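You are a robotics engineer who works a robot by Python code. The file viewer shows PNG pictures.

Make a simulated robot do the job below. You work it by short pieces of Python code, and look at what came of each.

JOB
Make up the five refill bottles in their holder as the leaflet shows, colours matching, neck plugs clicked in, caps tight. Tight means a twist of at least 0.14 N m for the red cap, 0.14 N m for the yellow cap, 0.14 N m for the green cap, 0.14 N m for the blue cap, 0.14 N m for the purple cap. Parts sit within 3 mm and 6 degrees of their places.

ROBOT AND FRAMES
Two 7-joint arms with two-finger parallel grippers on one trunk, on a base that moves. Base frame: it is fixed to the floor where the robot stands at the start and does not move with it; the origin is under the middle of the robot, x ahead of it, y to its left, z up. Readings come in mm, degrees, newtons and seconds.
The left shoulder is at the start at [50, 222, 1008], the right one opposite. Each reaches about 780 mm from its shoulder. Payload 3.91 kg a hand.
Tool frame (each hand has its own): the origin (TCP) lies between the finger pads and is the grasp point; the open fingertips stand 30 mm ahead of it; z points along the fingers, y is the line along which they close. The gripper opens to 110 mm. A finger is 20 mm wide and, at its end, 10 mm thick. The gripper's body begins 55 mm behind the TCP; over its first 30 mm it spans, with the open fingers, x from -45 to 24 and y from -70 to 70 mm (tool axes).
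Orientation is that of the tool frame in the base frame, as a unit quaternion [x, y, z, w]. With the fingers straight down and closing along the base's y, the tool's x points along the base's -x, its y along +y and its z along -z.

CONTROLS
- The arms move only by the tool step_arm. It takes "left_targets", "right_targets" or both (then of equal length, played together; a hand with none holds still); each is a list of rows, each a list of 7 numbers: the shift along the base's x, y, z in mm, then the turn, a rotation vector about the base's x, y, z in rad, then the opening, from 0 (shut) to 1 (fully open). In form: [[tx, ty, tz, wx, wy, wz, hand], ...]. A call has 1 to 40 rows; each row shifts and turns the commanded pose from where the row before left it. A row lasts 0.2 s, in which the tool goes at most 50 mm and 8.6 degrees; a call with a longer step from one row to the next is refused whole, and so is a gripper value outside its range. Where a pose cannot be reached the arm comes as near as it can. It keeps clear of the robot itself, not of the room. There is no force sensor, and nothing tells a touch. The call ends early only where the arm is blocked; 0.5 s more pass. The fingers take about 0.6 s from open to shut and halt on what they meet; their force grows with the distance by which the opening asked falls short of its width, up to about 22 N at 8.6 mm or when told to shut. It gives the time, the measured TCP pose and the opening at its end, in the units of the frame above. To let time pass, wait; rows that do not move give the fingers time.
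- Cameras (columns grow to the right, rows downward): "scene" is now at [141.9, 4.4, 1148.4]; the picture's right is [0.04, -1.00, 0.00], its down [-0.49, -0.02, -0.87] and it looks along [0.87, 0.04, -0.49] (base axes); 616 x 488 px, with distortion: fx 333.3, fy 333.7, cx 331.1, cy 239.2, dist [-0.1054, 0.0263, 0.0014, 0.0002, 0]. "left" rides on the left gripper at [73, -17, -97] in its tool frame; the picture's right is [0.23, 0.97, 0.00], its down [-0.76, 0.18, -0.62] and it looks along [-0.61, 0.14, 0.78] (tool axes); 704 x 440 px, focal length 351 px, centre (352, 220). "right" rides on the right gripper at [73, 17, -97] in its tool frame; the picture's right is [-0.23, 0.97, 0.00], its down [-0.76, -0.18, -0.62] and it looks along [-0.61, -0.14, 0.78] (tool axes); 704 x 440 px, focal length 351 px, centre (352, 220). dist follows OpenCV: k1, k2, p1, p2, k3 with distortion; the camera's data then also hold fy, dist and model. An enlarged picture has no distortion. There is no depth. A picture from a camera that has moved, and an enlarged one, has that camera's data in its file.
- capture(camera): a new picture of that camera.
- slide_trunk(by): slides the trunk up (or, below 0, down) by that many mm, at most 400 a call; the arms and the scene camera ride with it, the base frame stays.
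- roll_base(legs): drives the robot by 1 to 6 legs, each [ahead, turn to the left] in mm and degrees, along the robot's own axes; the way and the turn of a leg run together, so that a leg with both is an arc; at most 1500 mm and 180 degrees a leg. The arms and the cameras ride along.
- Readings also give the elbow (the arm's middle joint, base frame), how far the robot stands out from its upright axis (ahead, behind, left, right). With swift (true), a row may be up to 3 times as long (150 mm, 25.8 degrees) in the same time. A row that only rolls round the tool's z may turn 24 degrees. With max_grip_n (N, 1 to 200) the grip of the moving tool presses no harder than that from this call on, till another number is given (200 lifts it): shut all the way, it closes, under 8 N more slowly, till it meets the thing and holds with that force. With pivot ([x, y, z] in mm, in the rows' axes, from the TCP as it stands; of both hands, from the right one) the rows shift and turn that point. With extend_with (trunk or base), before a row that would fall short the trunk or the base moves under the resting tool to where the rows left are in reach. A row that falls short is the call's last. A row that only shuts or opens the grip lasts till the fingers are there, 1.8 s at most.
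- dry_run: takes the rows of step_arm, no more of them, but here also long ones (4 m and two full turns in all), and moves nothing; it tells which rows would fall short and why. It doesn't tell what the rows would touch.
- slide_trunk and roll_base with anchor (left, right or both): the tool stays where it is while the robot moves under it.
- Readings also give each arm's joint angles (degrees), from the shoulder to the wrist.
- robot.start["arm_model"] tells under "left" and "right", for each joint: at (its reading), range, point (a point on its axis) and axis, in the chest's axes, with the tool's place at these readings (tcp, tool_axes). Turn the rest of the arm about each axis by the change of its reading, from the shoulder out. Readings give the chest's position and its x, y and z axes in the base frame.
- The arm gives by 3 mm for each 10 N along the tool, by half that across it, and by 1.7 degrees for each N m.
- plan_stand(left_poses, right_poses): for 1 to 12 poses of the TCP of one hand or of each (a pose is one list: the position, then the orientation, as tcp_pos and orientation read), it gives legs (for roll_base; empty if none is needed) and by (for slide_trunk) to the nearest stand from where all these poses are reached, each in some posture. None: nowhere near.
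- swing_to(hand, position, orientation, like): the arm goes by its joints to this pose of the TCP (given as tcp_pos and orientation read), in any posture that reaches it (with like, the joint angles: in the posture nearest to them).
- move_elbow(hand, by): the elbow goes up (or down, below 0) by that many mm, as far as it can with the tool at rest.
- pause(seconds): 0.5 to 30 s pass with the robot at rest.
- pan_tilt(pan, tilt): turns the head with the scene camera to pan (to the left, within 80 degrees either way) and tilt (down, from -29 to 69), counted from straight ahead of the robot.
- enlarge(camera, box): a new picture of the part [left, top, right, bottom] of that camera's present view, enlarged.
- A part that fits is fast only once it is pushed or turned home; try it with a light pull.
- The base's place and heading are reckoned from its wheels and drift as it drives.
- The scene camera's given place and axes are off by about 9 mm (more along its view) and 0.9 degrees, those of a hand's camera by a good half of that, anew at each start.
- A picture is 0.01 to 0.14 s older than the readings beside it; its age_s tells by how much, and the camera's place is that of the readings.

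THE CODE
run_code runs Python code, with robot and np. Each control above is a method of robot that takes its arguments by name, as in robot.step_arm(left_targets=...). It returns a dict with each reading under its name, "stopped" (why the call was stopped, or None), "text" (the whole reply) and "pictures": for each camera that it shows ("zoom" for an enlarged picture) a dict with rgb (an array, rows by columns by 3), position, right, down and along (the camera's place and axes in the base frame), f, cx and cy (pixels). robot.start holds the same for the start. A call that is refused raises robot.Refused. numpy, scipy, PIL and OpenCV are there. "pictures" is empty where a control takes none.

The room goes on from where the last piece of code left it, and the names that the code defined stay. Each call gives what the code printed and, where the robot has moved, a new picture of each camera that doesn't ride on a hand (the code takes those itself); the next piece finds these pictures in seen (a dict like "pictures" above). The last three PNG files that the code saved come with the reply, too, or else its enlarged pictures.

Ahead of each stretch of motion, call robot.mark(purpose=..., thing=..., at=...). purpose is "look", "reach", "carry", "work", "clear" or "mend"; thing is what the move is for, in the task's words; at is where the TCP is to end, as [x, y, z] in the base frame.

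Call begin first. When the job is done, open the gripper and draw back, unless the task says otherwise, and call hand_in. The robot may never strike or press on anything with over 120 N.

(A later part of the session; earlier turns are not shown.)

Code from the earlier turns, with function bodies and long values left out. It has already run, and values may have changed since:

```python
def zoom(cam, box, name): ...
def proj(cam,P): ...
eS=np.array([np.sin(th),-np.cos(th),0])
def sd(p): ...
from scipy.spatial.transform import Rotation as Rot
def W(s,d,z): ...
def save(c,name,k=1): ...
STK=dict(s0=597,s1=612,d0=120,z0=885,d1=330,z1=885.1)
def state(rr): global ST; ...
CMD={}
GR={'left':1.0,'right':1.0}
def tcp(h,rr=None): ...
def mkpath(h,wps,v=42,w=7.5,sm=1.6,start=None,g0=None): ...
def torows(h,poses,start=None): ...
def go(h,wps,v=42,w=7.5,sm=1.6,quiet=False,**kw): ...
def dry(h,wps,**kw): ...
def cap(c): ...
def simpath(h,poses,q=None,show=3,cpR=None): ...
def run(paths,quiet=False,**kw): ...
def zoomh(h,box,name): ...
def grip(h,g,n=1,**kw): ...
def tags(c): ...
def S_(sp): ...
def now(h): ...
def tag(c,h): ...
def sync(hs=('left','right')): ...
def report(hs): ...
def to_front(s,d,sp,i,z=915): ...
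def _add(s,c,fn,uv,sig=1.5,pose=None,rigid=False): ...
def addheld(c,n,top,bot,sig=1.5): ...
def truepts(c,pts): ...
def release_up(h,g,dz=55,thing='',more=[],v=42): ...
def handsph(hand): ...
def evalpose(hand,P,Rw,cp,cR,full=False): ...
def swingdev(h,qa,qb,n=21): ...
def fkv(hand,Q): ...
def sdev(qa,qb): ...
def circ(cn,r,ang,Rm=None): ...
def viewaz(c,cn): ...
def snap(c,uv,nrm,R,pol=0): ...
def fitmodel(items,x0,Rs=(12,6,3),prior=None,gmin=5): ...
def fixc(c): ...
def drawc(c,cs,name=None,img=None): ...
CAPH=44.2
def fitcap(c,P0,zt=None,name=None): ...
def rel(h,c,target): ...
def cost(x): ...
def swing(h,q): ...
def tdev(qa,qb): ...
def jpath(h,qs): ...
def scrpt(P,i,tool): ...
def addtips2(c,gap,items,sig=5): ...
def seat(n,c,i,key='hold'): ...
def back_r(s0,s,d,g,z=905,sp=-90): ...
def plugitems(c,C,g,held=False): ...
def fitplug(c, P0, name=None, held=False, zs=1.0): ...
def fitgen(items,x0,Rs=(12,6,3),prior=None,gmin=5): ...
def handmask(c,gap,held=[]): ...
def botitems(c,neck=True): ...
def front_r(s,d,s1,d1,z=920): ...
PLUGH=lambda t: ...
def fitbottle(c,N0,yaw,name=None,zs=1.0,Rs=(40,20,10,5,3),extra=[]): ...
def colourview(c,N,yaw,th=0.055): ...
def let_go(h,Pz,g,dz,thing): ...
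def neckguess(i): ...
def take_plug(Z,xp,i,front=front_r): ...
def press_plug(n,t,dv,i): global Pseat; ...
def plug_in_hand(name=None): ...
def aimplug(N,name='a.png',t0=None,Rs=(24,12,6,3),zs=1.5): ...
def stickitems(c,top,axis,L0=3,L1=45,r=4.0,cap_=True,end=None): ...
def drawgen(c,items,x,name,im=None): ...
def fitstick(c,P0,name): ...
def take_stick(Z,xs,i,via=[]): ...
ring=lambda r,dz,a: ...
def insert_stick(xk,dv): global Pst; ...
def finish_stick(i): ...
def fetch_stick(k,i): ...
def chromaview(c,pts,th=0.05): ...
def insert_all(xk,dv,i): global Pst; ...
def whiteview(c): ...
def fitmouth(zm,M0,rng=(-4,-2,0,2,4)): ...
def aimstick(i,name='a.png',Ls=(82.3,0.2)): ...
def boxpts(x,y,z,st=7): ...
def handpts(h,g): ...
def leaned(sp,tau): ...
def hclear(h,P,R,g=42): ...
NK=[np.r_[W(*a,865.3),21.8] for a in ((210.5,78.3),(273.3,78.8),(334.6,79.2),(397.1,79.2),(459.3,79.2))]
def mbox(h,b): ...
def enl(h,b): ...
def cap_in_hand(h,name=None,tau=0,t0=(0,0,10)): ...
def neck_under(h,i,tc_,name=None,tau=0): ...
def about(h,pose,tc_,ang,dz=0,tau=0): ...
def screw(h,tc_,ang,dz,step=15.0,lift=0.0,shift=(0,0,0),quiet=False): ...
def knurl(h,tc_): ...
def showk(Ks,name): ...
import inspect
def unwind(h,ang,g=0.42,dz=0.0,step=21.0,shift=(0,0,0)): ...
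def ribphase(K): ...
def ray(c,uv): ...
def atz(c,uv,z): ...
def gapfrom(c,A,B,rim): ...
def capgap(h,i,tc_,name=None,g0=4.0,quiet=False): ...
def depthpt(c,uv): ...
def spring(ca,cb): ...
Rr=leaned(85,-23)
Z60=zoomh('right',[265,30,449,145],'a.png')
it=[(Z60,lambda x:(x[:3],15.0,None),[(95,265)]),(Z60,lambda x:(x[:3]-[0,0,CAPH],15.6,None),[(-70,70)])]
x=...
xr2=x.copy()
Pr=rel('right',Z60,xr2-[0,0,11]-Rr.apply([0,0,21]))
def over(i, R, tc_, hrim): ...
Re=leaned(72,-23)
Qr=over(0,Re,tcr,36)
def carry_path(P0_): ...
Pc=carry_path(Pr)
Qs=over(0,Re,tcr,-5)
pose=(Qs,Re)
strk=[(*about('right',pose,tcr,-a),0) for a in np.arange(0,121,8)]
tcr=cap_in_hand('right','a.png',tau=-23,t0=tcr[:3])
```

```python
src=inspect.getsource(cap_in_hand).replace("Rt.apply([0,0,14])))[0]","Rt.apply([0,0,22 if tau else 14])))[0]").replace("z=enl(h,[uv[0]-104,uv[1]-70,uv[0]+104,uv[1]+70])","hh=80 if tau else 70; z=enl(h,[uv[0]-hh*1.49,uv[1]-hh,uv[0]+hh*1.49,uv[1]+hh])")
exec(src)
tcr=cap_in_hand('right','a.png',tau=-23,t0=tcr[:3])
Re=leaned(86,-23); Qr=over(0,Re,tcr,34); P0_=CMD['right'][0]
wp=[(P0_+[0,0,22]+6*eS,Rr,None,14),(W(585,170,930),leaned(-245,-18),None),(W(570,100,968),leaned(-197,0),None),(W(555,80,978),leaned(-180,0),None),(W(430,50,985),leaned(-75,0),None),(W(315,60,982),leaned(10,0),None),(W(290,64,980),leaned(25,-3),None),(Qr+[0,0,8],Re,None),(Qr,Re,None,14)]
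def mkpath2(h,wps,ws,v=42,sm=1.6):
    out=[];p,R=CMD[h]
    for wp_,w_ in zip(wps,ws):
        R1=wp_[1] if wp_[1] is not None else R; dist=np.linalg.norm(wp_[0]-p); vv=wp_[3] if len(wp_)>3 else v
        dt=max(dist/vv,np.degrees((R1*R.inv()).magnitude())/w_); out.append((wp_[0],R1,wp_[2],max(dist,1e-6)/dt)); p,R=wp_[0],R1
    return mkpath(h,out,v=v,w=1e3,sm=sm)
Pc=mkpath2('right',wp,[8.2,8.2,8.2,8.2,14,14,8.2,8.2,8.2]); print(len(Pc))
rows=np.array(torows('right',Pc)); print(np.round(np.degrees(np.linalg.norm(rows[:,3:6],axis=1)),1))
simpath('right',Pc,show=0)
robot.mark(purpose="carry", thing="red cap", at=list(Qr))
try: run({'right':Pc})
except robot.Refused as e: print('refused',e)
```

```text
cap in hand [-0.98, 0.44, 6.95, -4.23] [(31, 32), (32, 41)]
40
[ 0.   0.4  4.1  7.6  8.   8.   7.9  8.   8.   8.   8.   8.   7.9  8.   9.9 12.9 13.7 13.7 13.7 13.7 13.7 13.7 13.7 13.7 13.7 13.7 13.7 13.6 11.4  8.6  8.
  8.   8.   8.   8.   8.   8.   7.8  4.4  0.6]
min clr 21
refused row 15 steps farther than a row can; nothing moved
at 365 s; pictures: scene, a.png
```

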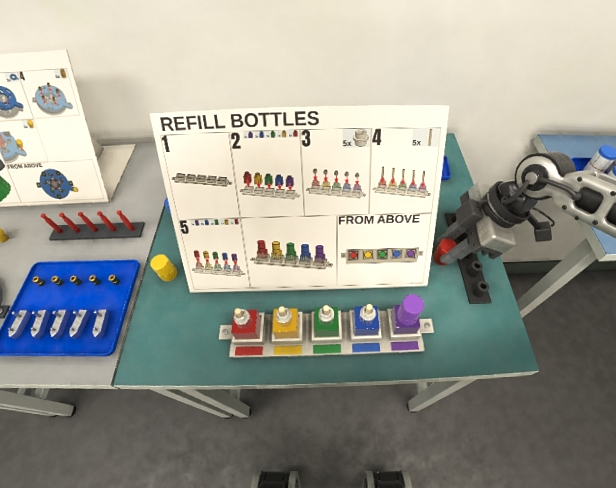

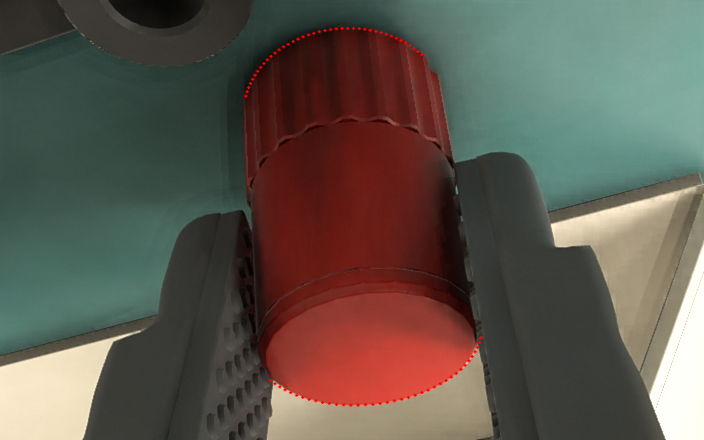

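```python
def cap_fit2(h,tau,t0,name=None,freeH=False,tilt=False):
    c0=tag(cap(h),h); p,R=c0['tool']; Rt=Rot.from_euler('y',-tau,degrees=True)
    uv=proj(fixc(c0),p+R.apply(np.array(t0[:3])+Rt.apply([0,0,22 if tau else 15])))[0]; hh=80 if tau else 72
    z=enl(h,[uv[0]-hh*1.49,uv[1]-hh,uv[0]+hh*1.49,uv[1]+hh]); p,R=z['tool']; handmask(z,ST[h+'_finger_gap']+3)
    fr=lambda x:(R*Rot.from_euler('y',-tau+(x[3] if tilt else 0),degrees=True)).as_matrix()
    Hh=lambda x:CAPH+(x[3] if freeH else 0)
    ring=lambda r,dz,a:(z,lambda x:(circ(p+R.apply(x[:3])+fr(x)[:,2]*dz(x),r,a,fr(x)),circ(p+R.apply(x[:3])+fr(x)[:,2]*dz(x),r,a+1,fr(x))))
    it=[ring(15,lambda x:0,np.arange(105,256,4.)),ring(15.45,lambda x:Hh(x)-0.7,np.arange(-60,61,3.))]
    def side(sg):
        def fn(x):
            a=fr(x)[:,2]; c_=p+R.apply(x[:3]); o=fixc(z)['position']; n=np.cross(a,c_-o); n/=np.linalg.norm(n); v=np.cross(n,a); v*=np.sign(v@(o-c_))
            D=abs((o-c_)@v); Pp=c_+a*np.linspace(2,25,24)[:,None]+sg*n*15*np.sqrt(1-(15/D)**2)+v*15*15/D; return Pp,Pp+a
        return (z,fn)
    it+=[side(1),side(-1)]; out=[]
    for x_ in (-2,0,2):
        for z_ in (-3,0,3):
            x,q=fitgen(it,[t0[0]+x_,t0[1],t0[2]+z_,0],Rs=(12,6,3),prior=[20,5,20,10]); out.append((sum(a for a,b in q),x,q))
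    out.sort(key=lambda o:-o[0]); _,x,q=out[0]; print('cap in hand',np.round(x,2).tolist(),q)
    if name: drawgen(z,it,x,name)
    return x
t1=cap_fit2('right',-23,[-4.3,0,10.9],'a.png'); t2=cap_fit2('right',-23,[-4.3,0,10.9],'b.png',freeH=True)
```

```text
cap in hand [-3.64, 0.21, 8.93, 0.0] [(29, 36), (29, 41), (1, 2), (0, 0)]
cap in hand [-7.62, -0.61, 13.96, 4.13] [(38, 38), (29, 41), (0, 3), (21, 23)]
at 365 s; pictures: a.png, b.png
```

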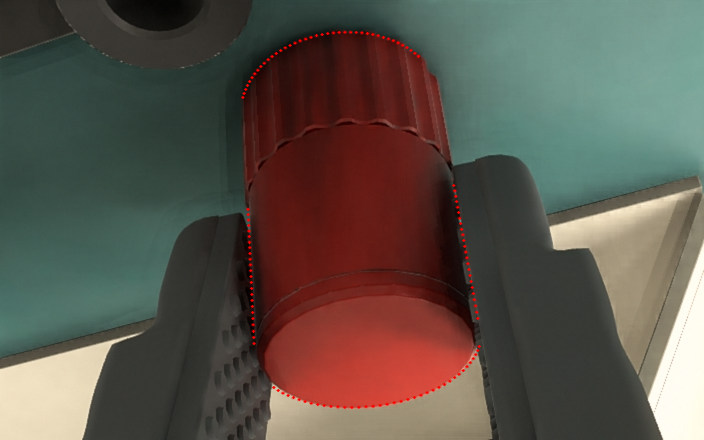

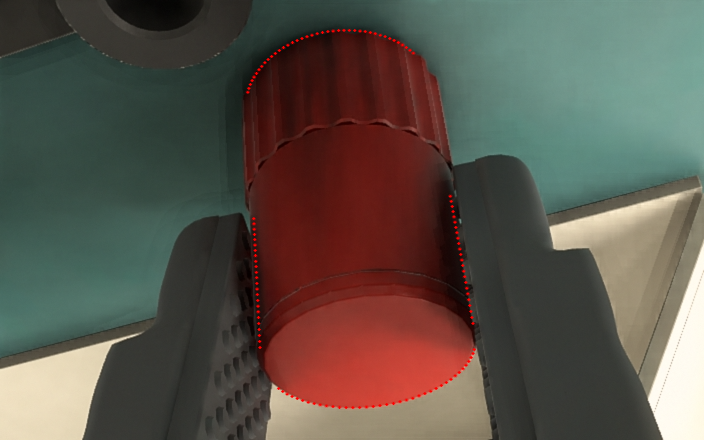

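```python
tcr=t1.copy(); tcr[3]=0
Re=leaned(84,-23); Qr=over(0,Re,tcr,34); P0_=CMD['right'][0]
wp=[(P0_+[0,0,22]+6*eS,Rr,None,14),(W(585,170,930),leaned(-245,-18),None),(W(565,85,975),leaned(-185,0),None),(W(430,50,985),leaned(-75,0),None),(W(300,62,980),leaned(15,-8),None),(Qr+[0,0,8],Re,None),(Qr,Re,None,14)]
Pc=mkpath('right',wp,w=8.45); print(len(Pc))
robot.mark(purpose="carry", thing="red cap", at=list(Qr))
run({'right':Pc[:12]},quiet=True); print(ST['right_finger_gap']); assert ST['right_finger_gap']>27
run({'right':Pc[12:]})
save(cap('right')['rgb'],'full.png'); t1=cap_fit2('right',-23,tcr,None)
Zs=tags(zoom('scene',[205,265,295,345],'b.png'))
nk,dv=neck_under('right',0,np.r_[t1[:3],0],'a.png',tau=-23)
```

```text
47
29.5
right sd [217.7  76.9 949.9] err [-0.7 -0.7  0.3] 0.2 deg gap 29.5 q [79, 5, -103, 104, -111, 57, -161] phi 89 clr 109 t 374.9
cap in hand [-3.65, 0.17, 8.99, 0.0] [(36, 36), (29, 41), (2, 2), (0, 0)]
neck [208.8  77.6 865.1] yaw -0.1 [(14, 14), (20, 20), (22, 23), (4, 4), (25, 25), (25, 25)] cap rim to neck top (s,d,z) [-2.03, 0.23, -34.45]
at 375 s; pictures: scene, full.png, b.png, a.png
```

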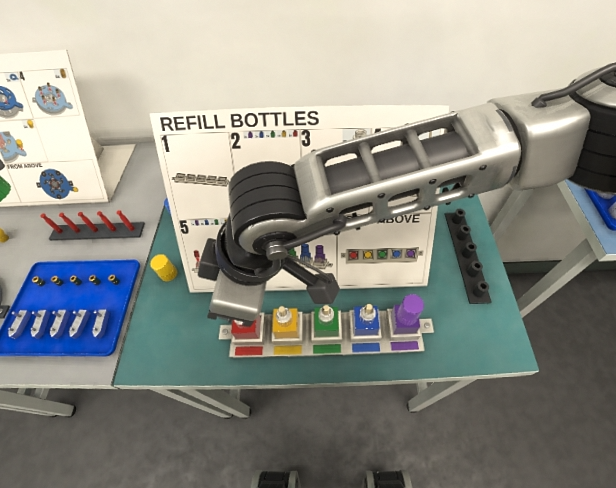

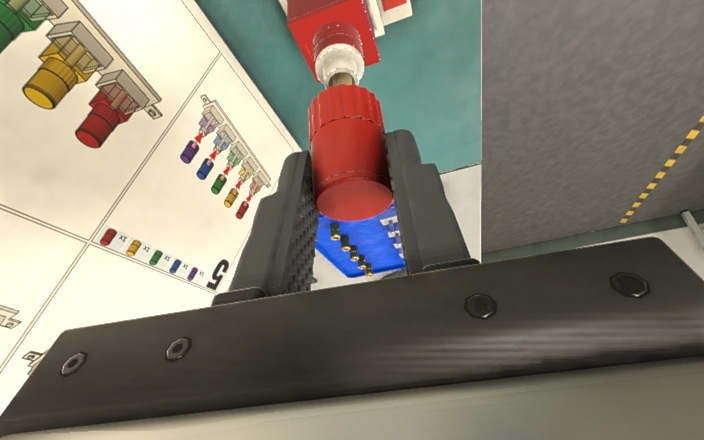

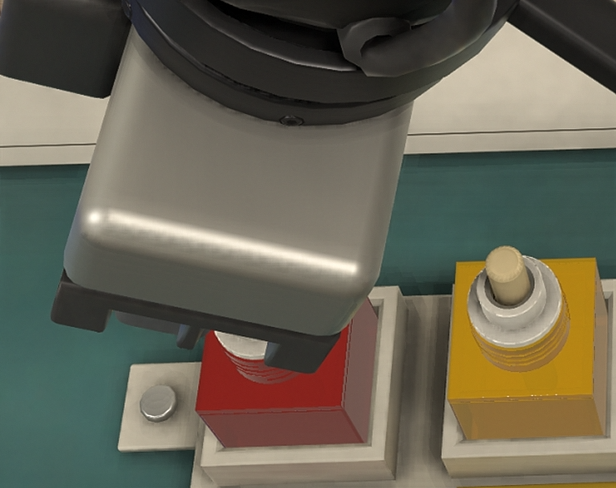

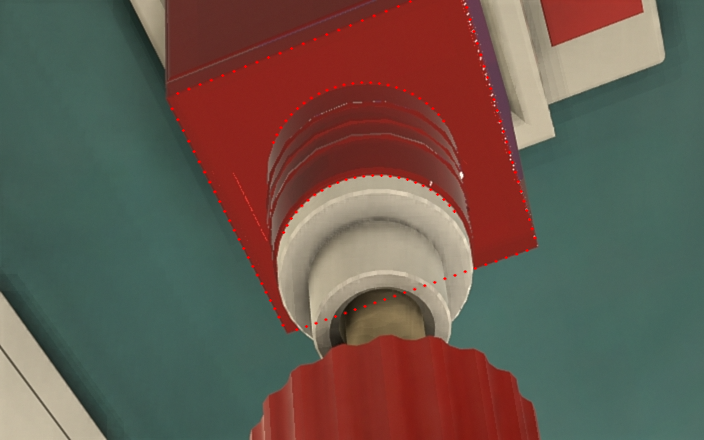

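```python
P=CMD['right'][0]+dv+[0,0,6]
robot.mark(purpose="carry", thing="red cap", at=list(P))
go('right',[(P+[0,0,20],None,None,10),(P,None,None,10)],sm=1.0)
Zs=tags(zoom('scene',[205,285,285,350],'b.png'))
nk,dv=neck_under('right',0,np.r_[t1[:3],0],'a.png',tau=-23)
```

```text
right sd [216.1  77.5 922. ] err [-0.1 -0.9  0.9] 0.2 deg gap 29.5 q [77, 4, -105, 102, -114, 55, -162] phi 90 clr 96 t 376.2
neck [208.4  78.7 864.9] yaw 0.1 [(16, 16), (24, 24), (22, 24), (1, 1), (24, 24), (0, 0)] cap rim to neck top (s,d,z) [-0.67, 0.79, -6.85]
at 376 s; pictures: scene, b.png, a.png
```

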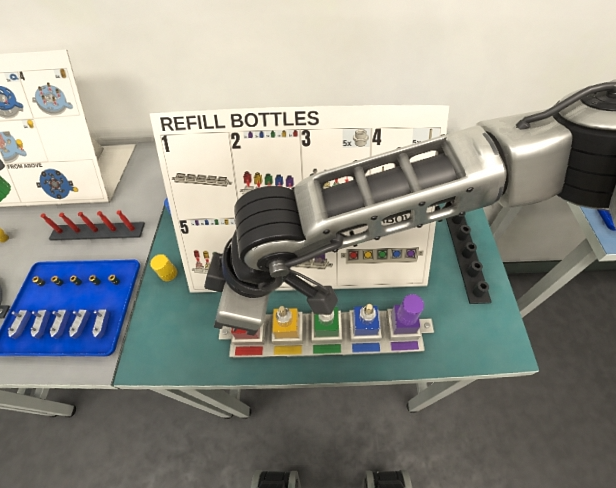

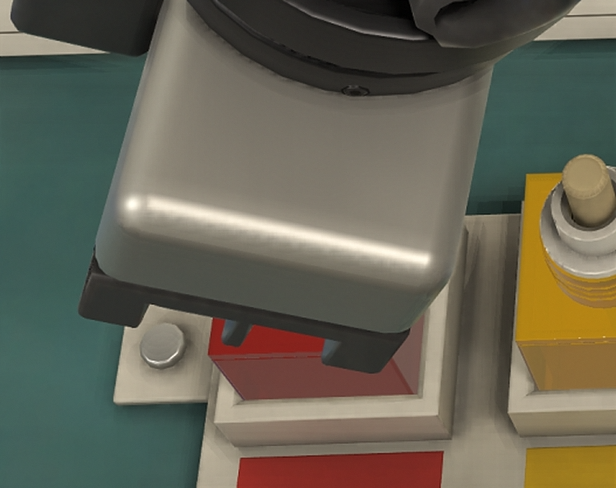

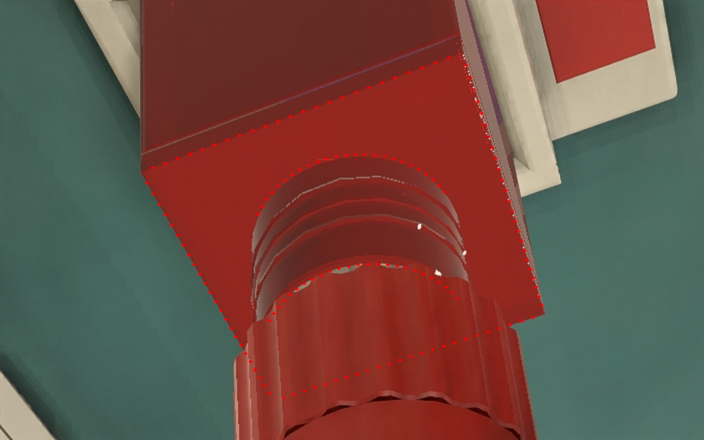

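```python
P0=CMD['right'][0]+dv*[0.9,0.9,1]
robot.mark(purpose="carry", thing="red cap", at=list(P0-[0,0,6.5]))
go('right',[(P0+[0,0,4],None,None,4),(P0-[0,0,6.5],None,None,4)],sm=1.0)
t2=cap_fit2('right',-23,t1,'b.png'); nk,dv=neck_under('right',0,np.r_[t2[:3],0],'a.png',tau=-23)
print(tcp('right')[0]-CMD['right'][0])
```

```text
right sd [214.8  77.3 912.7] err [-1.3 -0.6  4.9] 0.3 deg gap 29.5 q [76, 4, -106, 100, -115, 54, -162] phi 90 clr 90 t 377.4
cap in hand [-2.15, 0.37, 7.34, 0.0] [(33, 34), (26, 39), (0, 1), (0, 0)]
neck [207.3  78.1 866.2] yaw 0.1 [(12, 12), (24, 24), (24, 24), (0, 0), (25, 25), (0, 0)] cap rim to neck top (s,d,z) [-2.38, 0.68, 2.87]
[-2.  -1.2  4.7]
at 377 s; pictures: scene, b.png, a.png
```

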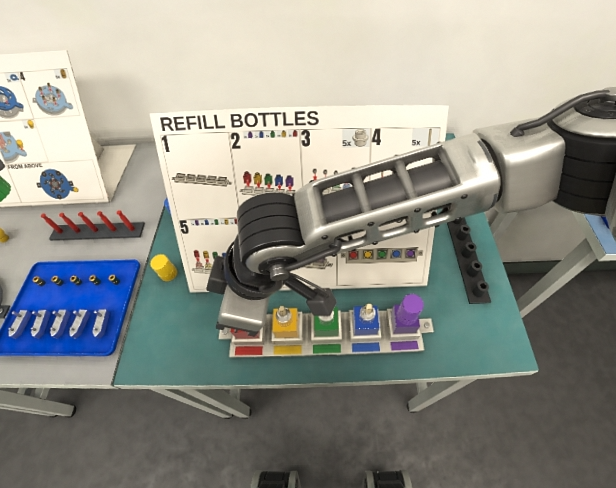

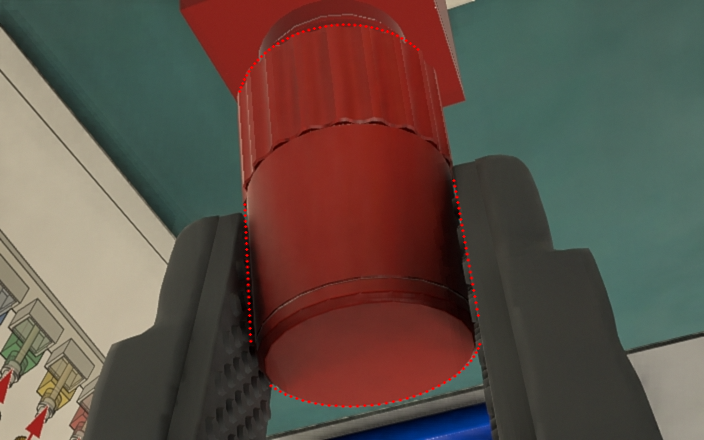

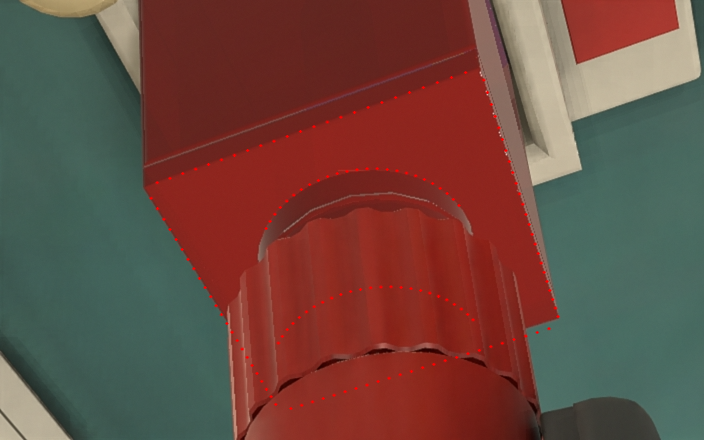

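```python
h='right'
robot.mark(purpose="work", thing="red cap", at=list(about(h,CMD[h],t1,-105,1.8)[0]))
screw(h,t1,105,0.7,step=8.1,lift=2.5)
t2=cap_fit2('right',-23,t1,'b.png'); nk,dv=neck_under('right',0,np.r_[t2[:3],0],'a.png',tau=-23)
print(tcp('right')[0]-CMD['right'][0]); Zs=tags(zoom('scene',[205,285,285,350],'c.png'))
```

```text
right sd [208.   73.5 909.8] err [ 1.6 -2.   0.2] 1.0 deg gap 29.4 q [62, -16, -100, 87, -137, 102, -57] phi 108 clr 94 t 380.4
cap in hand [-2.33, 0.34, 7.59, 0.0] [(31, 34), (23, 36), (1, 1), (0, 0)]
neck [211.3  78.8 864.6] yaw -0.7 [(0, 0), (9, 9), (24, 24), (23, 23), (0, 1), (0, 0)] cap rim to neck top (s,d,z) [1.15, -0.08, 4.28]
[-1.8 -3.9  2.8]
at 380 s; pictures: scene, b.png, a.png, c.png
```

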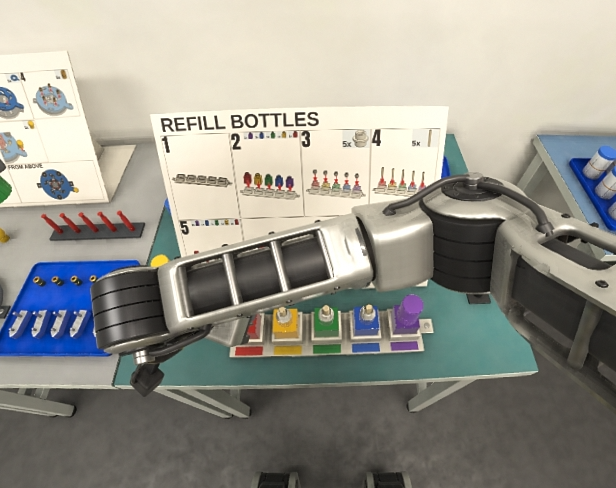

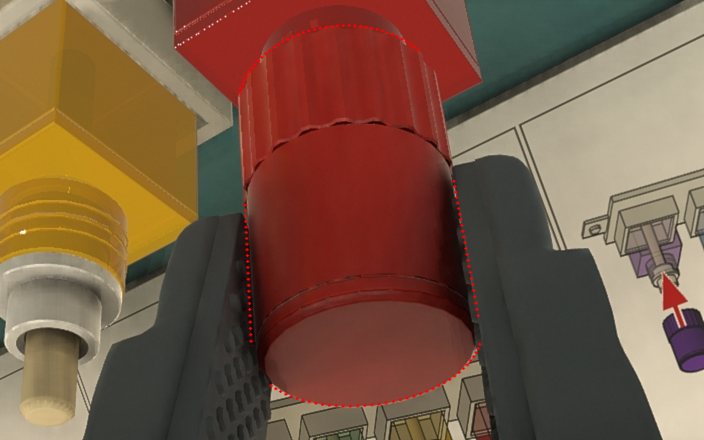

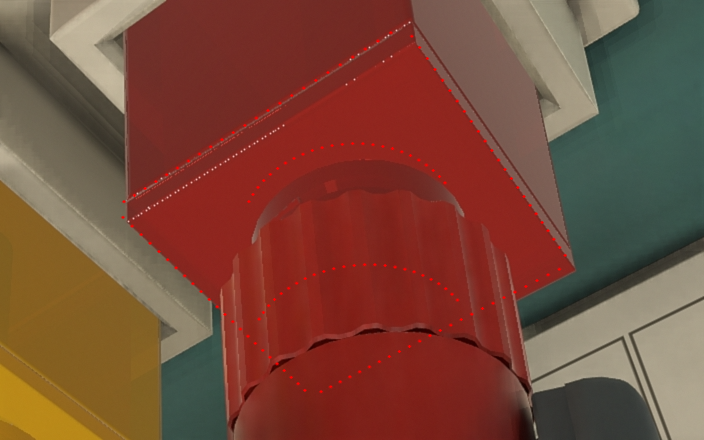

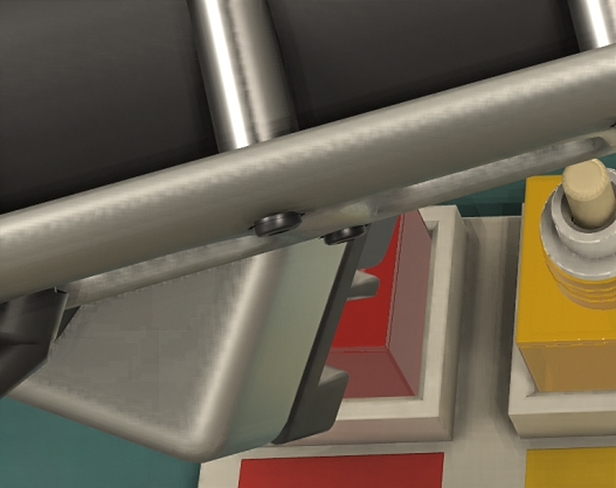

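```python
p,R=CMD[h]; g0=p+R.apply([0,0,21]); g1=W(209.5,79,911.5-21); print(sd(g0),sd(g1))
n=14; w=np.ones(n); w[0]=w[-1]=0.5; f=np.cumsum(w)/w.sum()
P=[(p,R,0.41)]
for k in f:
    Rk=leaned(-21+k*103,-23*(1-k)); P.append((g0+(g1-g0)*min(1,k*2)-Rk.apply([0,0,21]),Rk,0.41))
simpath(h,P,show=5); rows=np.array(torows(h,P)); print(np.round(np.degrees(np.linalg.norm(rows[:,3:6],axis=1)),1))
robot.mark(purpose="reach", thing="red cap", at=list(P[-1][0]))
run({h:P})
tcp_=cap_fit2(h,0,(0,0,9),'b.png'); capgap(h,0,tcp_,'a.png')
```

```text
[208.5  80.5 890.3] [209.5  79.  890.5]
[210.  74. 910.] [  66.   -9. -100.   94. -131.   88.  -82.] e 0.0 clr 89 phi 104
[212.  77. 911.] [  71.   -6. -100.   91. -116.   78. -127.] e 0.0 clr 88 phi 99
[210.  79. 912.] [  74.  -10. -102.   83. -105.   80. -167.] e 0.0 clr 87 phi 94
min clr 87
[0.  4.1 8.1 8.1 8.1 8.1 8.1 8.1 8.1 8.1 8.1 8.1 8.1 8.1 4.1]
right sd [210.3  78.7 910.7] err [-0.  -0.9 -0.8] 0.3 deg gap 45.3 q [75, -10, -103, 84, -104, 79, -166] phi 92 clr 88 t 384.0
cap in hand [0.37, 0.5, 6.01, 0.0] [(37, 38), (21, 41), (24, 24), (23, 24)]
bottle [209.8  78.4 865.3] yaw -0.9 [9, 24, 22, 1] gap 9.0 (start 9.7) [(17, 51)]
at 384 s; pictures: scene, b.png, a.png
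```

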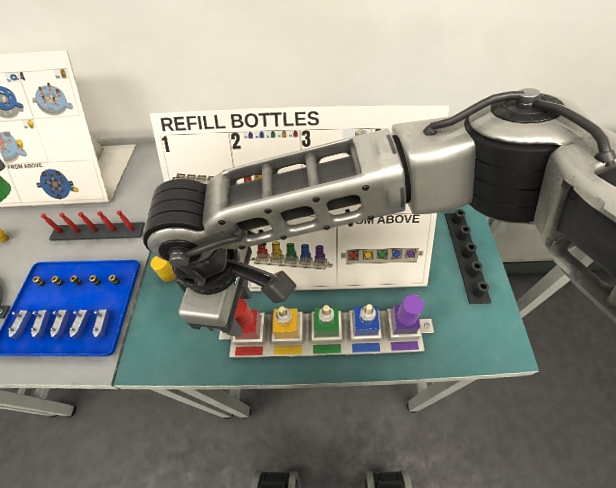

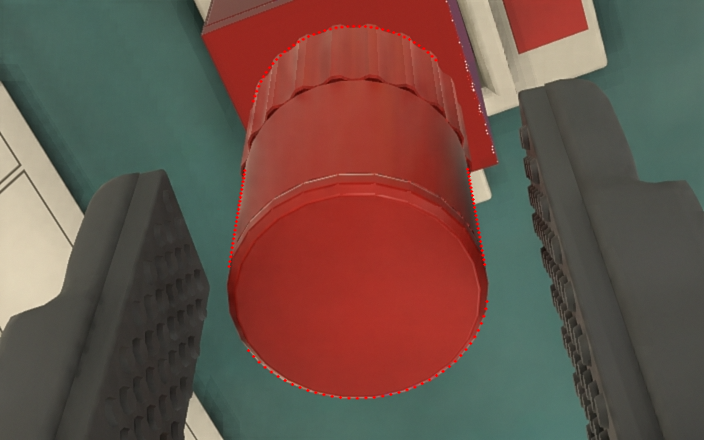

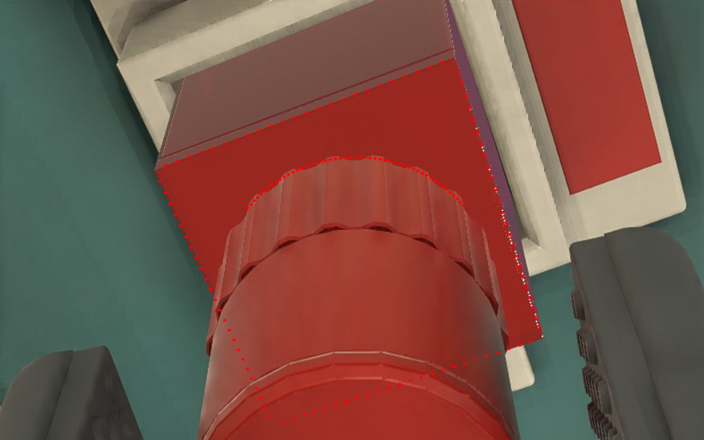

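```python
def stroke(h,ang,dz,tc_=(0.2,0.0,8,0),step=15.0,pose=None,g=0.0,pre=0.0):
    n=int(np.ceil(abs(ang)/step))+1; pose=pose or CMD[h]; w=np.ones(n); w[0]=w[-1]=0.5; f=np.cumsum(w)/w.sum()
    return [(*about(h,pose,np.array(tc_),-ang*f[k],-dz*f[k]-pre*min(1,(k+1)/2)),g) for k in range(n)]
p,R=CMD[h]; p1=p+R.apply([0.2,0.4,0])+[0,0,1.5]
P=stroke(h,345,2.4,pose=(p1,R),pre=1.0); simpath(h,P,show=6); print(robot.dry_run(right_targets=torows(h,P))['text'])
robot.mark(purpose="work", thing="red cap", at=list(P[-1][0]))
run({h:[(p1,R,0.0)]},quiet=True); Ks=[knurl(h,(1.0,0.2,7))]
run({h:P}); Ks.append(knurl(h,(1.0,0.2,7))); showk(Ks,'k.png'); capgap(h,0,np.array([0.4,0.1,7.5]),'a.png')
```

```text
[210.  79. 911.] [  69.  -10.  -97.   83. -110.   85.  -86.] e 0.0 clr 88 phi 101
[210.  79. 911.] [  60.   -9.  -88.   83. -120.   93.    0.] e 0.0 clr 87 phi 115
[210.  78. 910.] [  48.  -11.  -76.   83. -135.  103.   82.] e 0.0 clr 70 phi 134
[210.  79. 910.] [  34.  -16.  -63.   83. -155.  111.  152.] e 0.0 clr 87 phi 156
min clr 68
every row is in reach
right sd [210.3  79.1 910.1] err [ 0.8 -0.4  0.5] 0.2 deg gap 29.5 q [47, -11, -76, 84, -136, 103, 165] phi 134 clr 88 t 390.0
bottle [209.8  79.1 867. ] yaw -2.1 [11, 24, 11, 0] gap 6.0 (start 5.8) [(13, 51)]
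at 390 s; pictures: scene, k.png, a.png
```

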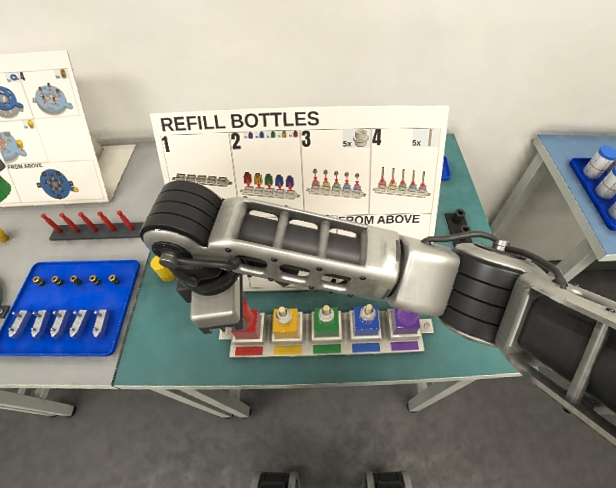

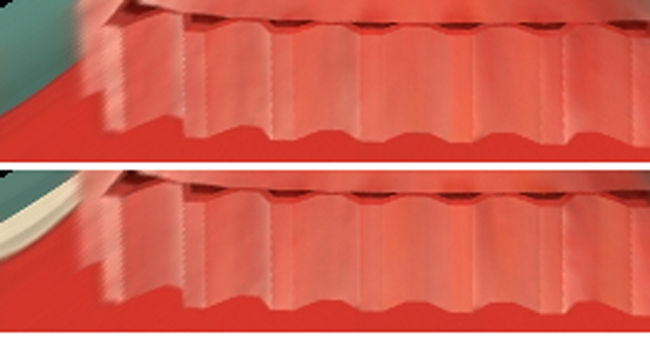

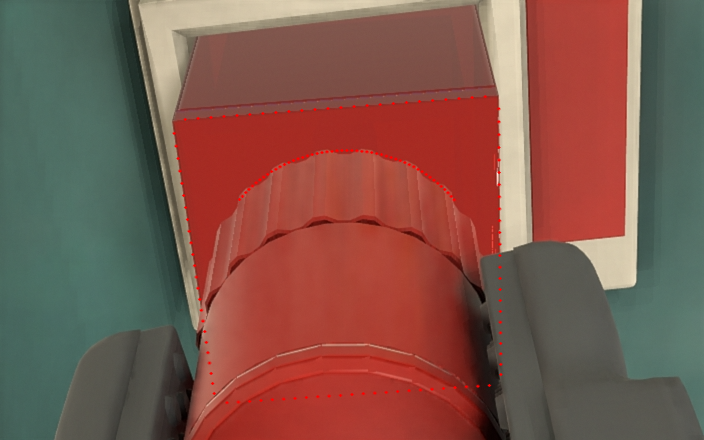

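```python
def nextstroke(h,i,thing,back,ang,kt=(1.0,0.2,7.5),g=0.38,dzs=None,pre=0.3):
    P=unwind(h,back,g=g,dz=0.0,step=23.0)
    robot.mark(purpose="reach", thing=thing, at=list(P[-1][0])); ok=run({h:P[1:]}); assert ok
    t=cap_fit2(h,0,(0.3,0,8),None); xb,gp=capgap(h,i,t,'g0.png')
    assert abs(t[0])<3.5 and abs(t[1])<2.5 and 4<t[2]<13
    p,R=CMD[h]; p1=p+R.apply([np.clip(t[0]-0.5,-1,1),np.clip(t[1],-1.2,1.2),np.clip(t[2]-8,-1.5,1.5)*0.7])
    P=stroke(h,ang,ang/360*2.5 if dzs is None else dzs,pose=(p1,R),pre=pre)
    robot.mark(purpose="work", thing=thing, at=list(P[-1][0]))
    run({h:[(p1,R,0.0)]},quiet=True); assert 27<ST[h+'_finger_gap']<32
    Ks=[knurl(h,kt)]; run({h:P}); Ks.append(knurl(h,kt)); showk(Ks,'k.png'); capgap(h,i,np.array([0.4,0.1,8.]),'g1.png'); return Ks
Ks=nextstroke('right',0,'red cap',346,348)
```

```text
right sd [210.6  78.3 908.8] err [ 0.1 -1.  -0.8] 0.4 deg gap 41.3 q [80, -12, -108, 84, -99, 73, -166] phi 84 clr 88 t 394.4
cap in hand [0.22, 0.22, 7.67, 0.0] [(38, 38), (25, 36), (24, 24), (24, 24)]
bottle [209.8  78.5 864.3] yaw -1.5 [9, 24, 22, 1] gap 6.6 (start 6.5) [(23, 46)]
right sd [209.3  79.2 905.7] err [ 0.8  0.4 -1.4] 0.4 deg gap 29.2 q [48, -11, -77, 83, -135, 102, 168] phi 133 clr 87 t 400.4
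bottle [208.7  79.2 863.8] yaw -0.5 [11, 24, 11, 0] gap 3.8 (start 3.7) [(23, 49)]
at 400 s; pictures: scene, g0.png, k.png, g1.png
```

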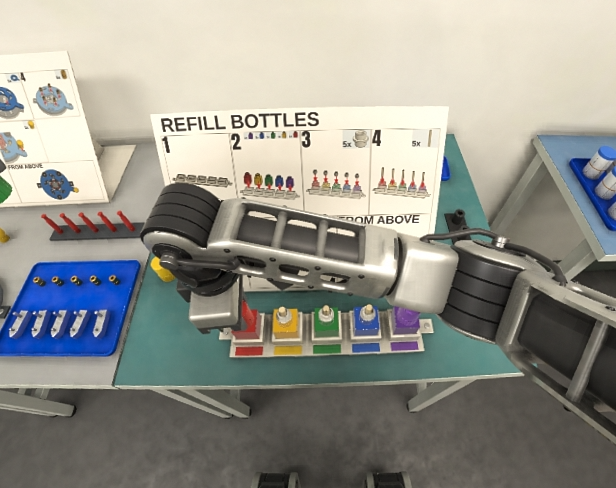

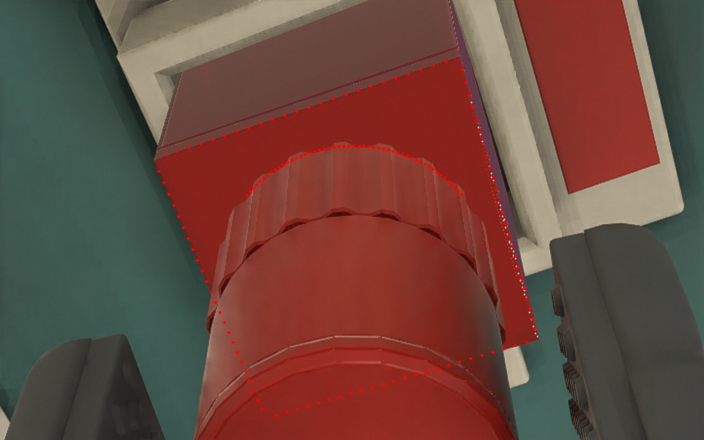

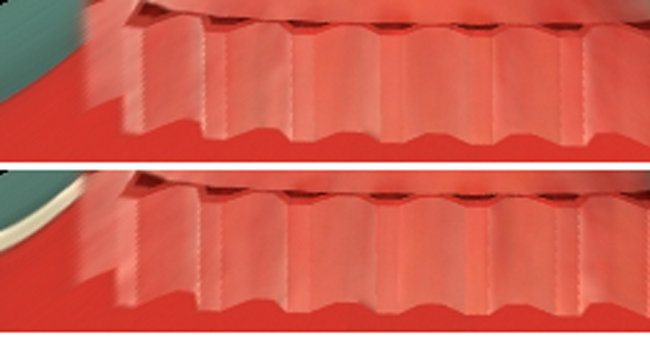

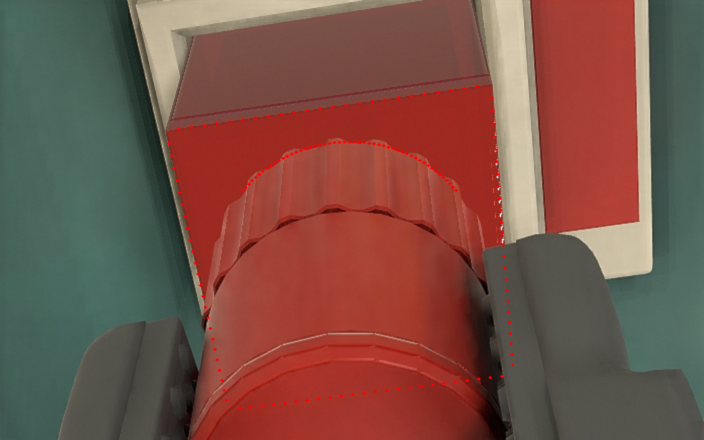

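```python
Ks=nextstroke('right',0,'red cap',322,315)
```

```text
right sd [209.9  78.4 906.8] err [ 0.3 -0.5 -0.3] 0.3 deg gap 42.5 q [79, -12, -108, 84, -100, 74, -140] phi 85 clr 88 t 404.2
cap in hand [-0.13, -0.3, 8.45, 0.0] [(36, 38), (22, 41), (24, 24), (22, 24)]
bottle [209.5  79.3 865.4] yaw -0.2 [5, 24, 20, 3] gap 3.3 (start 3.7) [(14, 51)]
right sd [209.6  79.4 905.4] err [ 0.9 -0.4  1.1] 0.6 deg gap 29.5 q [50, -10, -80, 83, -132, 100, 161] phi 129 clr 86 t 410.1
bottle [209.8  79.4 866.7] yaw -2.2 [14, 24, 8, 0] gap 1.5 (start 2.3) [(27, 47)]
at 410 s; pictures: scene, g0.png, k.png, g1.png
```

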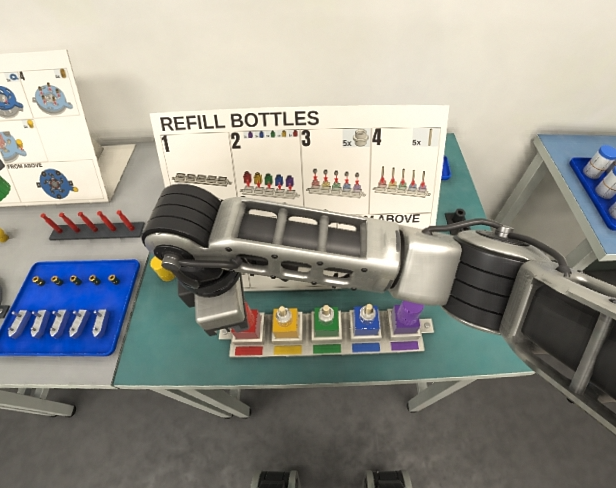

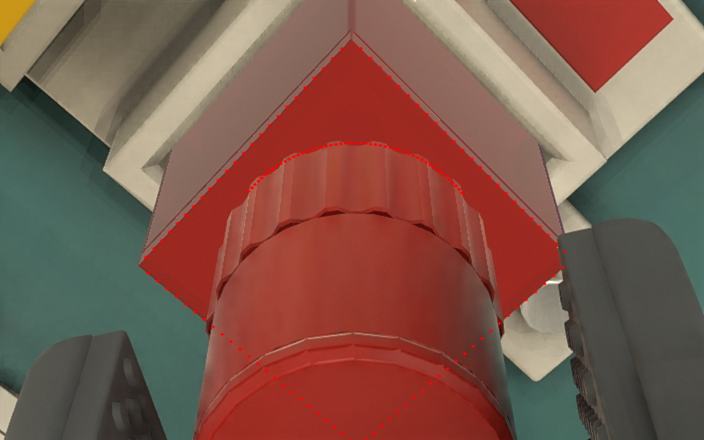

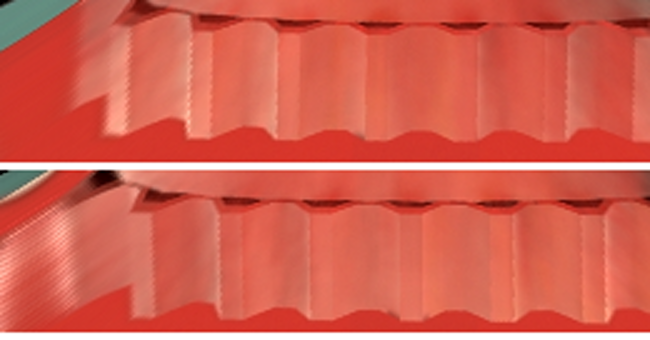

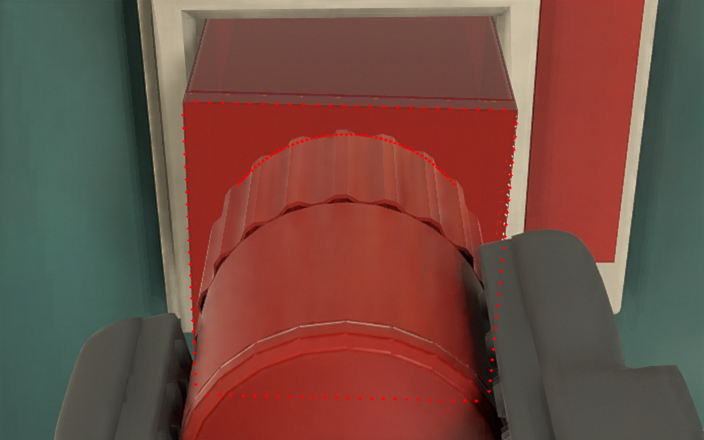

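```python
robot.mark(purpose="work", thing="red cap", at=list(CMD[h][0]))
run({h:stroke(h,9,0,step=9)}); Ks.append(knurl(h,(1.0,0.2,7.5))); showk(Ks,'k.png')
ca=tag(cap(h),h); qa=np.array(ST['right_joint angles'],float)
```

```text
right sd [209.7  78.2 904. ] err [-0.3 -0.9 -0.3] 0.5 deg gap 29.7 q [47, -10, -77, 83, -135, 102, 169] phi 133 clr 85 t 410.8
at 411 s; pictures: scene, k.png
```

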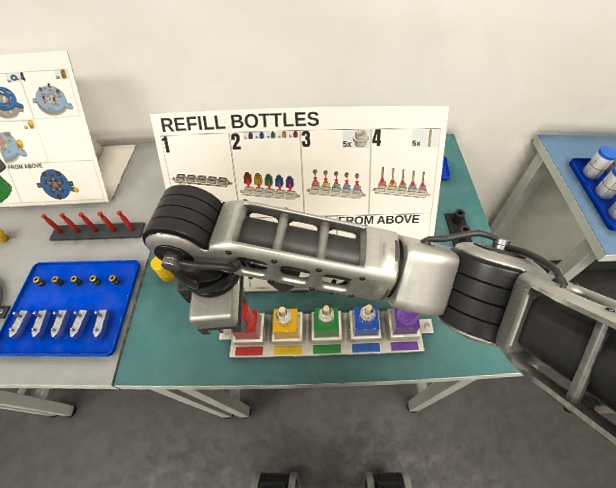

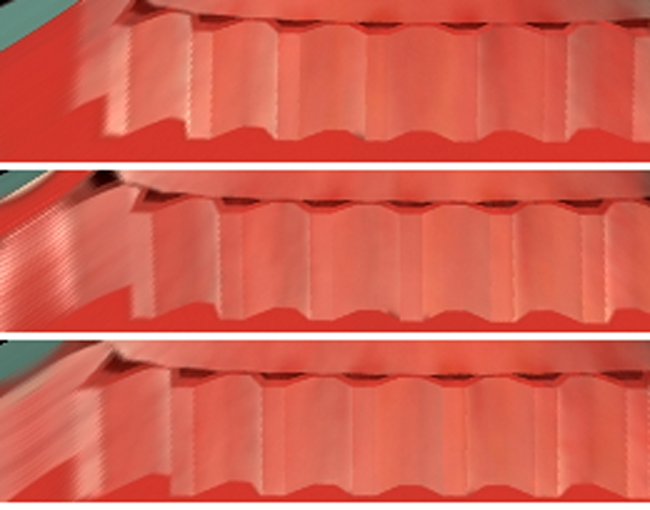

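```python
p,R=CMD[h]; sp=np.degrees((R*S_(0).inv()).as_rotvec())[2]; print(sp)
Pend=W(640,0,1030)
robot.mark(purpose="clear", thing="red cap", at=list(Pend))
grip(h,0.40); cb=tag(cap(h),h); spring(ca,cb); print(np.round(np.array(ST['right_joint angles'])-qa,2))
wp=[(p+[0,0,55],None,0.40,28),(W(330,50,1000),S_(sp+35),0.5),(Pend,S_(sp+70),0.6)]
P=mkpath(h,wp); simpath(h,P,show=4); print(dry(h,wp))
run({h:P}); Zs=tags(zoom('scene',[205,285,285,350],'c.png'))
```

```text
93.00000000000006
right sd [209.4  78.8 903.6] err [ 0.2 -0.4 -0.7] 0.2 deg gap 44.6 q [47, -10, -77, 83, -135, 102, 169] phi 133 clr 85 t 411.3
130 pts turn -0.05 -0.02 -0.56 shift [0.1 0.  0.1] med 0.08 twist ~0.33 Nm
[ 0.   0.   0.1  0.1 -0.1  0.1  0.5]
[239.  72. 970.] [  52.   -7.  -72.   96. -129.  112.  165.] e 0.0 clr 123 phi 132
[ 349.   47. 1001.] [  55.   13.  -71.  121. -116.  114.  145.] e 0.0 clr 160 phi 124
[ 511.   21. 1017.] [  52.   51.  -60.  143. -105.  108.  114.] e 0.0 clr 191 phi 112
[ 551.   14. 1021.] [  57.   63.  -63.  144. -100.  100.  101.] e 7.9 clr 194 phi 102
[ 592.    8. 1025.] [ 64.  77. -70. 144. -96.  92.  87.] e 10.9 clr 194 phi 94
[ 627.    2. 1029.] [ 69.  87. -75. 144. -94.  88.  73.] e 8.8 clr 202 phi 89
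[ 640.    0. 1030.] [ 73.  91. -79. 144. -94.  86.  68.] e 6.8 clr 206 phi 88
min clr 89
right hand would fall short: row 13, 14, 15 (row 13: joint 4 at its end (1 is at the shoulder); short by 32.0 mm and 3.0 degrees; the last pose is in reach with the trunk moved by -100.0 mm; with extend_with the robot looks for a place from which the rows are in reach)
!! None {'right hand out of reach, approached as far as the arm can': 'row 13 (row 13: joint 4 at its end (1 is at the shoulder); short by 39.0 mm and 4.0 degrees)'}
right sd [ 511.9   18.7 1014.7] err [-30.2 125.9 -15.3] 14.0 deg gap 62.8 q [68, 55, -78, 144, -102, 96, 116] phi 99 clr 193 t 414.7
at 415 s; pictures: scene, c.png
```

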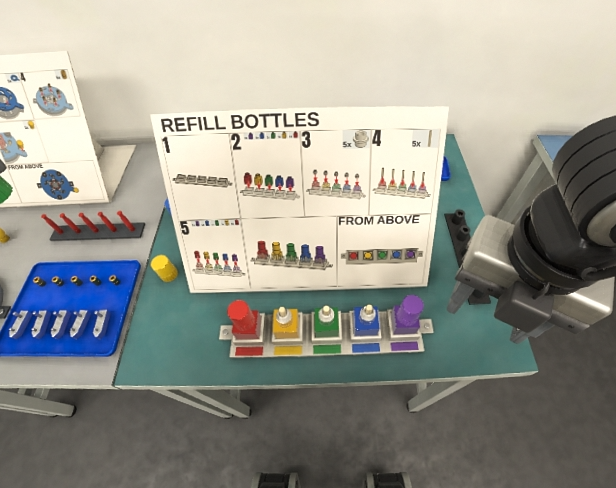

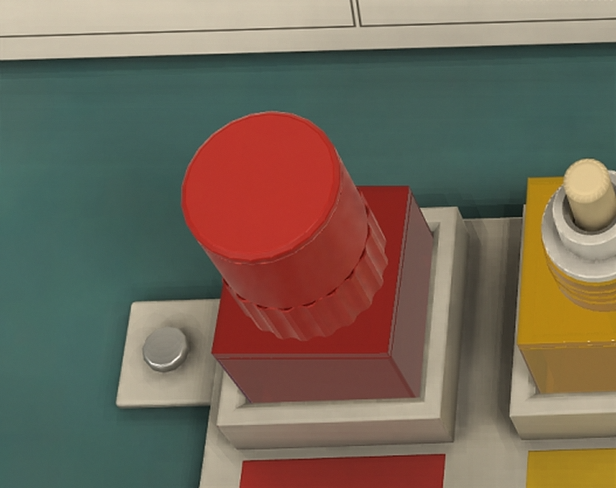

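```python
CMD['right']=now('right'); GR['right']=ST['right_finger_gap']/110
p,R=CMD['right']; sp=np.degrees((R*S_(0).inv()).as_rotvec()); print(sp)
Pend=W(665,85,1000); wp=[(W(570,62,1005),S_(sp[2]),0.6),(Pend,S_(sp[2]),0.6)]
P=mkpath('right',wp); simpath('right',P,show=2); txt=dry('right',wp); print(txt)
if 'every row' in txt:
    robot.mark(purpose="clear", thing="red cap", at=list(Pend)); run({'right':P})
Q=NK[2][:3]+[0,0,88]
wl=[(W(120,60,1130),S_(108),None),(W(250,55,1030),S_(178),None),(Q+[0,0,14],S_(240),None),(Q,S_(244),None,20)]
Pathl=mkpath('left',wl,w=8.2); print(len(Pathl)); 
strk=[(Q-[0,0,40],S_(244-a),0) for a in np.arange(0,346,15)]
simpath('left',Pathl+mkpath('left',[(Q-[0,0,40],None,None)],start=(Q,S_(244)))+strk,show=5); print(dry('left',wl,w=8.2))
```

```text
[  0.3   0.3 149. ]
[ 548.   46. 1009.] [  68.   63.  -77.  139. -102.   93.  104.] e 0.0 clr 168 phi 96
[ 621.   74. 1002.] [  67.   75.  -76.  131. -100.   87.   85.] e 0.0 clr 148 phi 92
[ 665.   85. 1000.] [ 67.  80. -76. 125. -99.  85.  75.] e 0.0 clr 151 phi 89
min clr 148
every row is in reach
right sd [ 666.6   84.9 1002.9] err [ 0.5 -1.5  2.9] 0.2 deg gap 65.5 q [65, 81, -74, 126, -98, 85, 74] phi 89 clr 157 t 416.2
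26
[  79.   77. 1148.] [ 96.  72. -74. 132. -74. 105. -33.] e 0.1 clr 209 phi 98
[ 149.   59. 1107.] [ 94.  60. -80. 138. -79.  97.  25.] e 0.1 clr 204 phi 93
[ 224.   56. 1050.] [ 88.  42. -89. 135. -91.  91.  79.] e 0.0 clr 158 phi 92
[ 286.   65. 1004.] [  81.   28.  -92.  125. -100.   89.  123.] e 0.0 clr 141 phi 94
[334.  79. 959.] [  74.   18.  -94.  114. -107.   88.  160.] e 0.0 clr 111 phi 98
[335.  79. 913.] [  70.   18.  -98.  110. -113.   84.  161.] e 0.0 clr 88 phi 98
[335.  79. 913.] [  78.   16. -106.  110. -108.   77.   88.] e 0.0 clr 69 phi 88
[335.  79. 913.] [  84.   14. -112.  110. -104.   70.   15.] e 0.0 clr 88 phi 80
[335.  79. 913.] [  89.   12. -117.  110. -101.   65.  -58.] e 0.0 clr 88 phi 74
[335.  79. 913.] [  93.   10. -121.  110.  -98.   60. -133.] e 0.0 clr 88 phi 68
[335.  79. 913.] [ 110.   -4. -138.  111.  -88.   38. -172.] e 7.9 clr 88 phi 42
min clr 69
every row is in reach
at 416 s; pictures: scene
```

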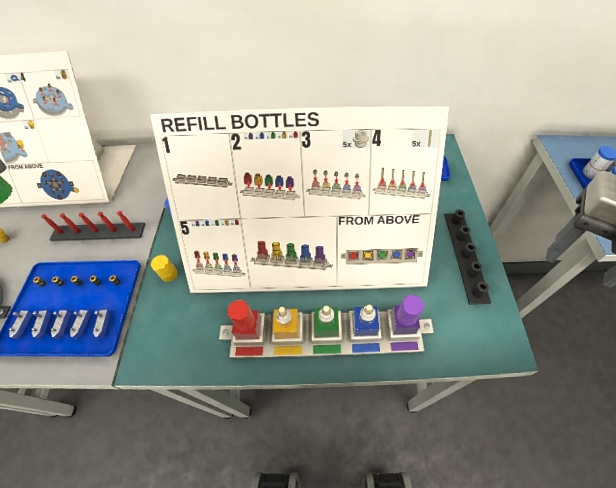

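```python
h='left'
wl=[(W(120,60,1130),S_(105),None),(W(250,55,1030),S_(172),None),(Q+[0,0,14],S_(230),None),(Q,S_(234),None,20)]
Pathl=mkpath('left',wl,w=8.2); txt=dry('left',wl,w=8.2); assert 'every row' in txt, txt
robot.mark(purpose="carry", thing="green cap", at=list(Q)); run({'left':Pathl})
t1=cap_fit2(h,0,(0,0,8.5),'b.png'); nk,dv=neck_under(h,2,np.r_[t1[:3],0],'a.png'); Zs=tags(zoom('scene',[285,280,370,350],'c.png'))
```

```text
left sd [335.1  79.1 952.8] err [ 0.1 -0.5 -0.5] 0.2 deg gap 29.3 q [74, 18, -95, 114, -108, 87, 152] phi 97 clr 108 t 422.2
cap in hand [0.23, 0.16, 7.7, 0.0] [(28, 34), (24, 41), (0, 0), (4, 5)]
neck [336.3  76.9 865.9] yaw -0.1 [(24, 24), (2, 2), (12, 14), (24, 24), (25, 25), (25, 25)] cap rim to neck top (s,d,z) [1.22, -2.51, -35.78]
at 422 s; pictures: scene, b.png, a.png, c.png
```

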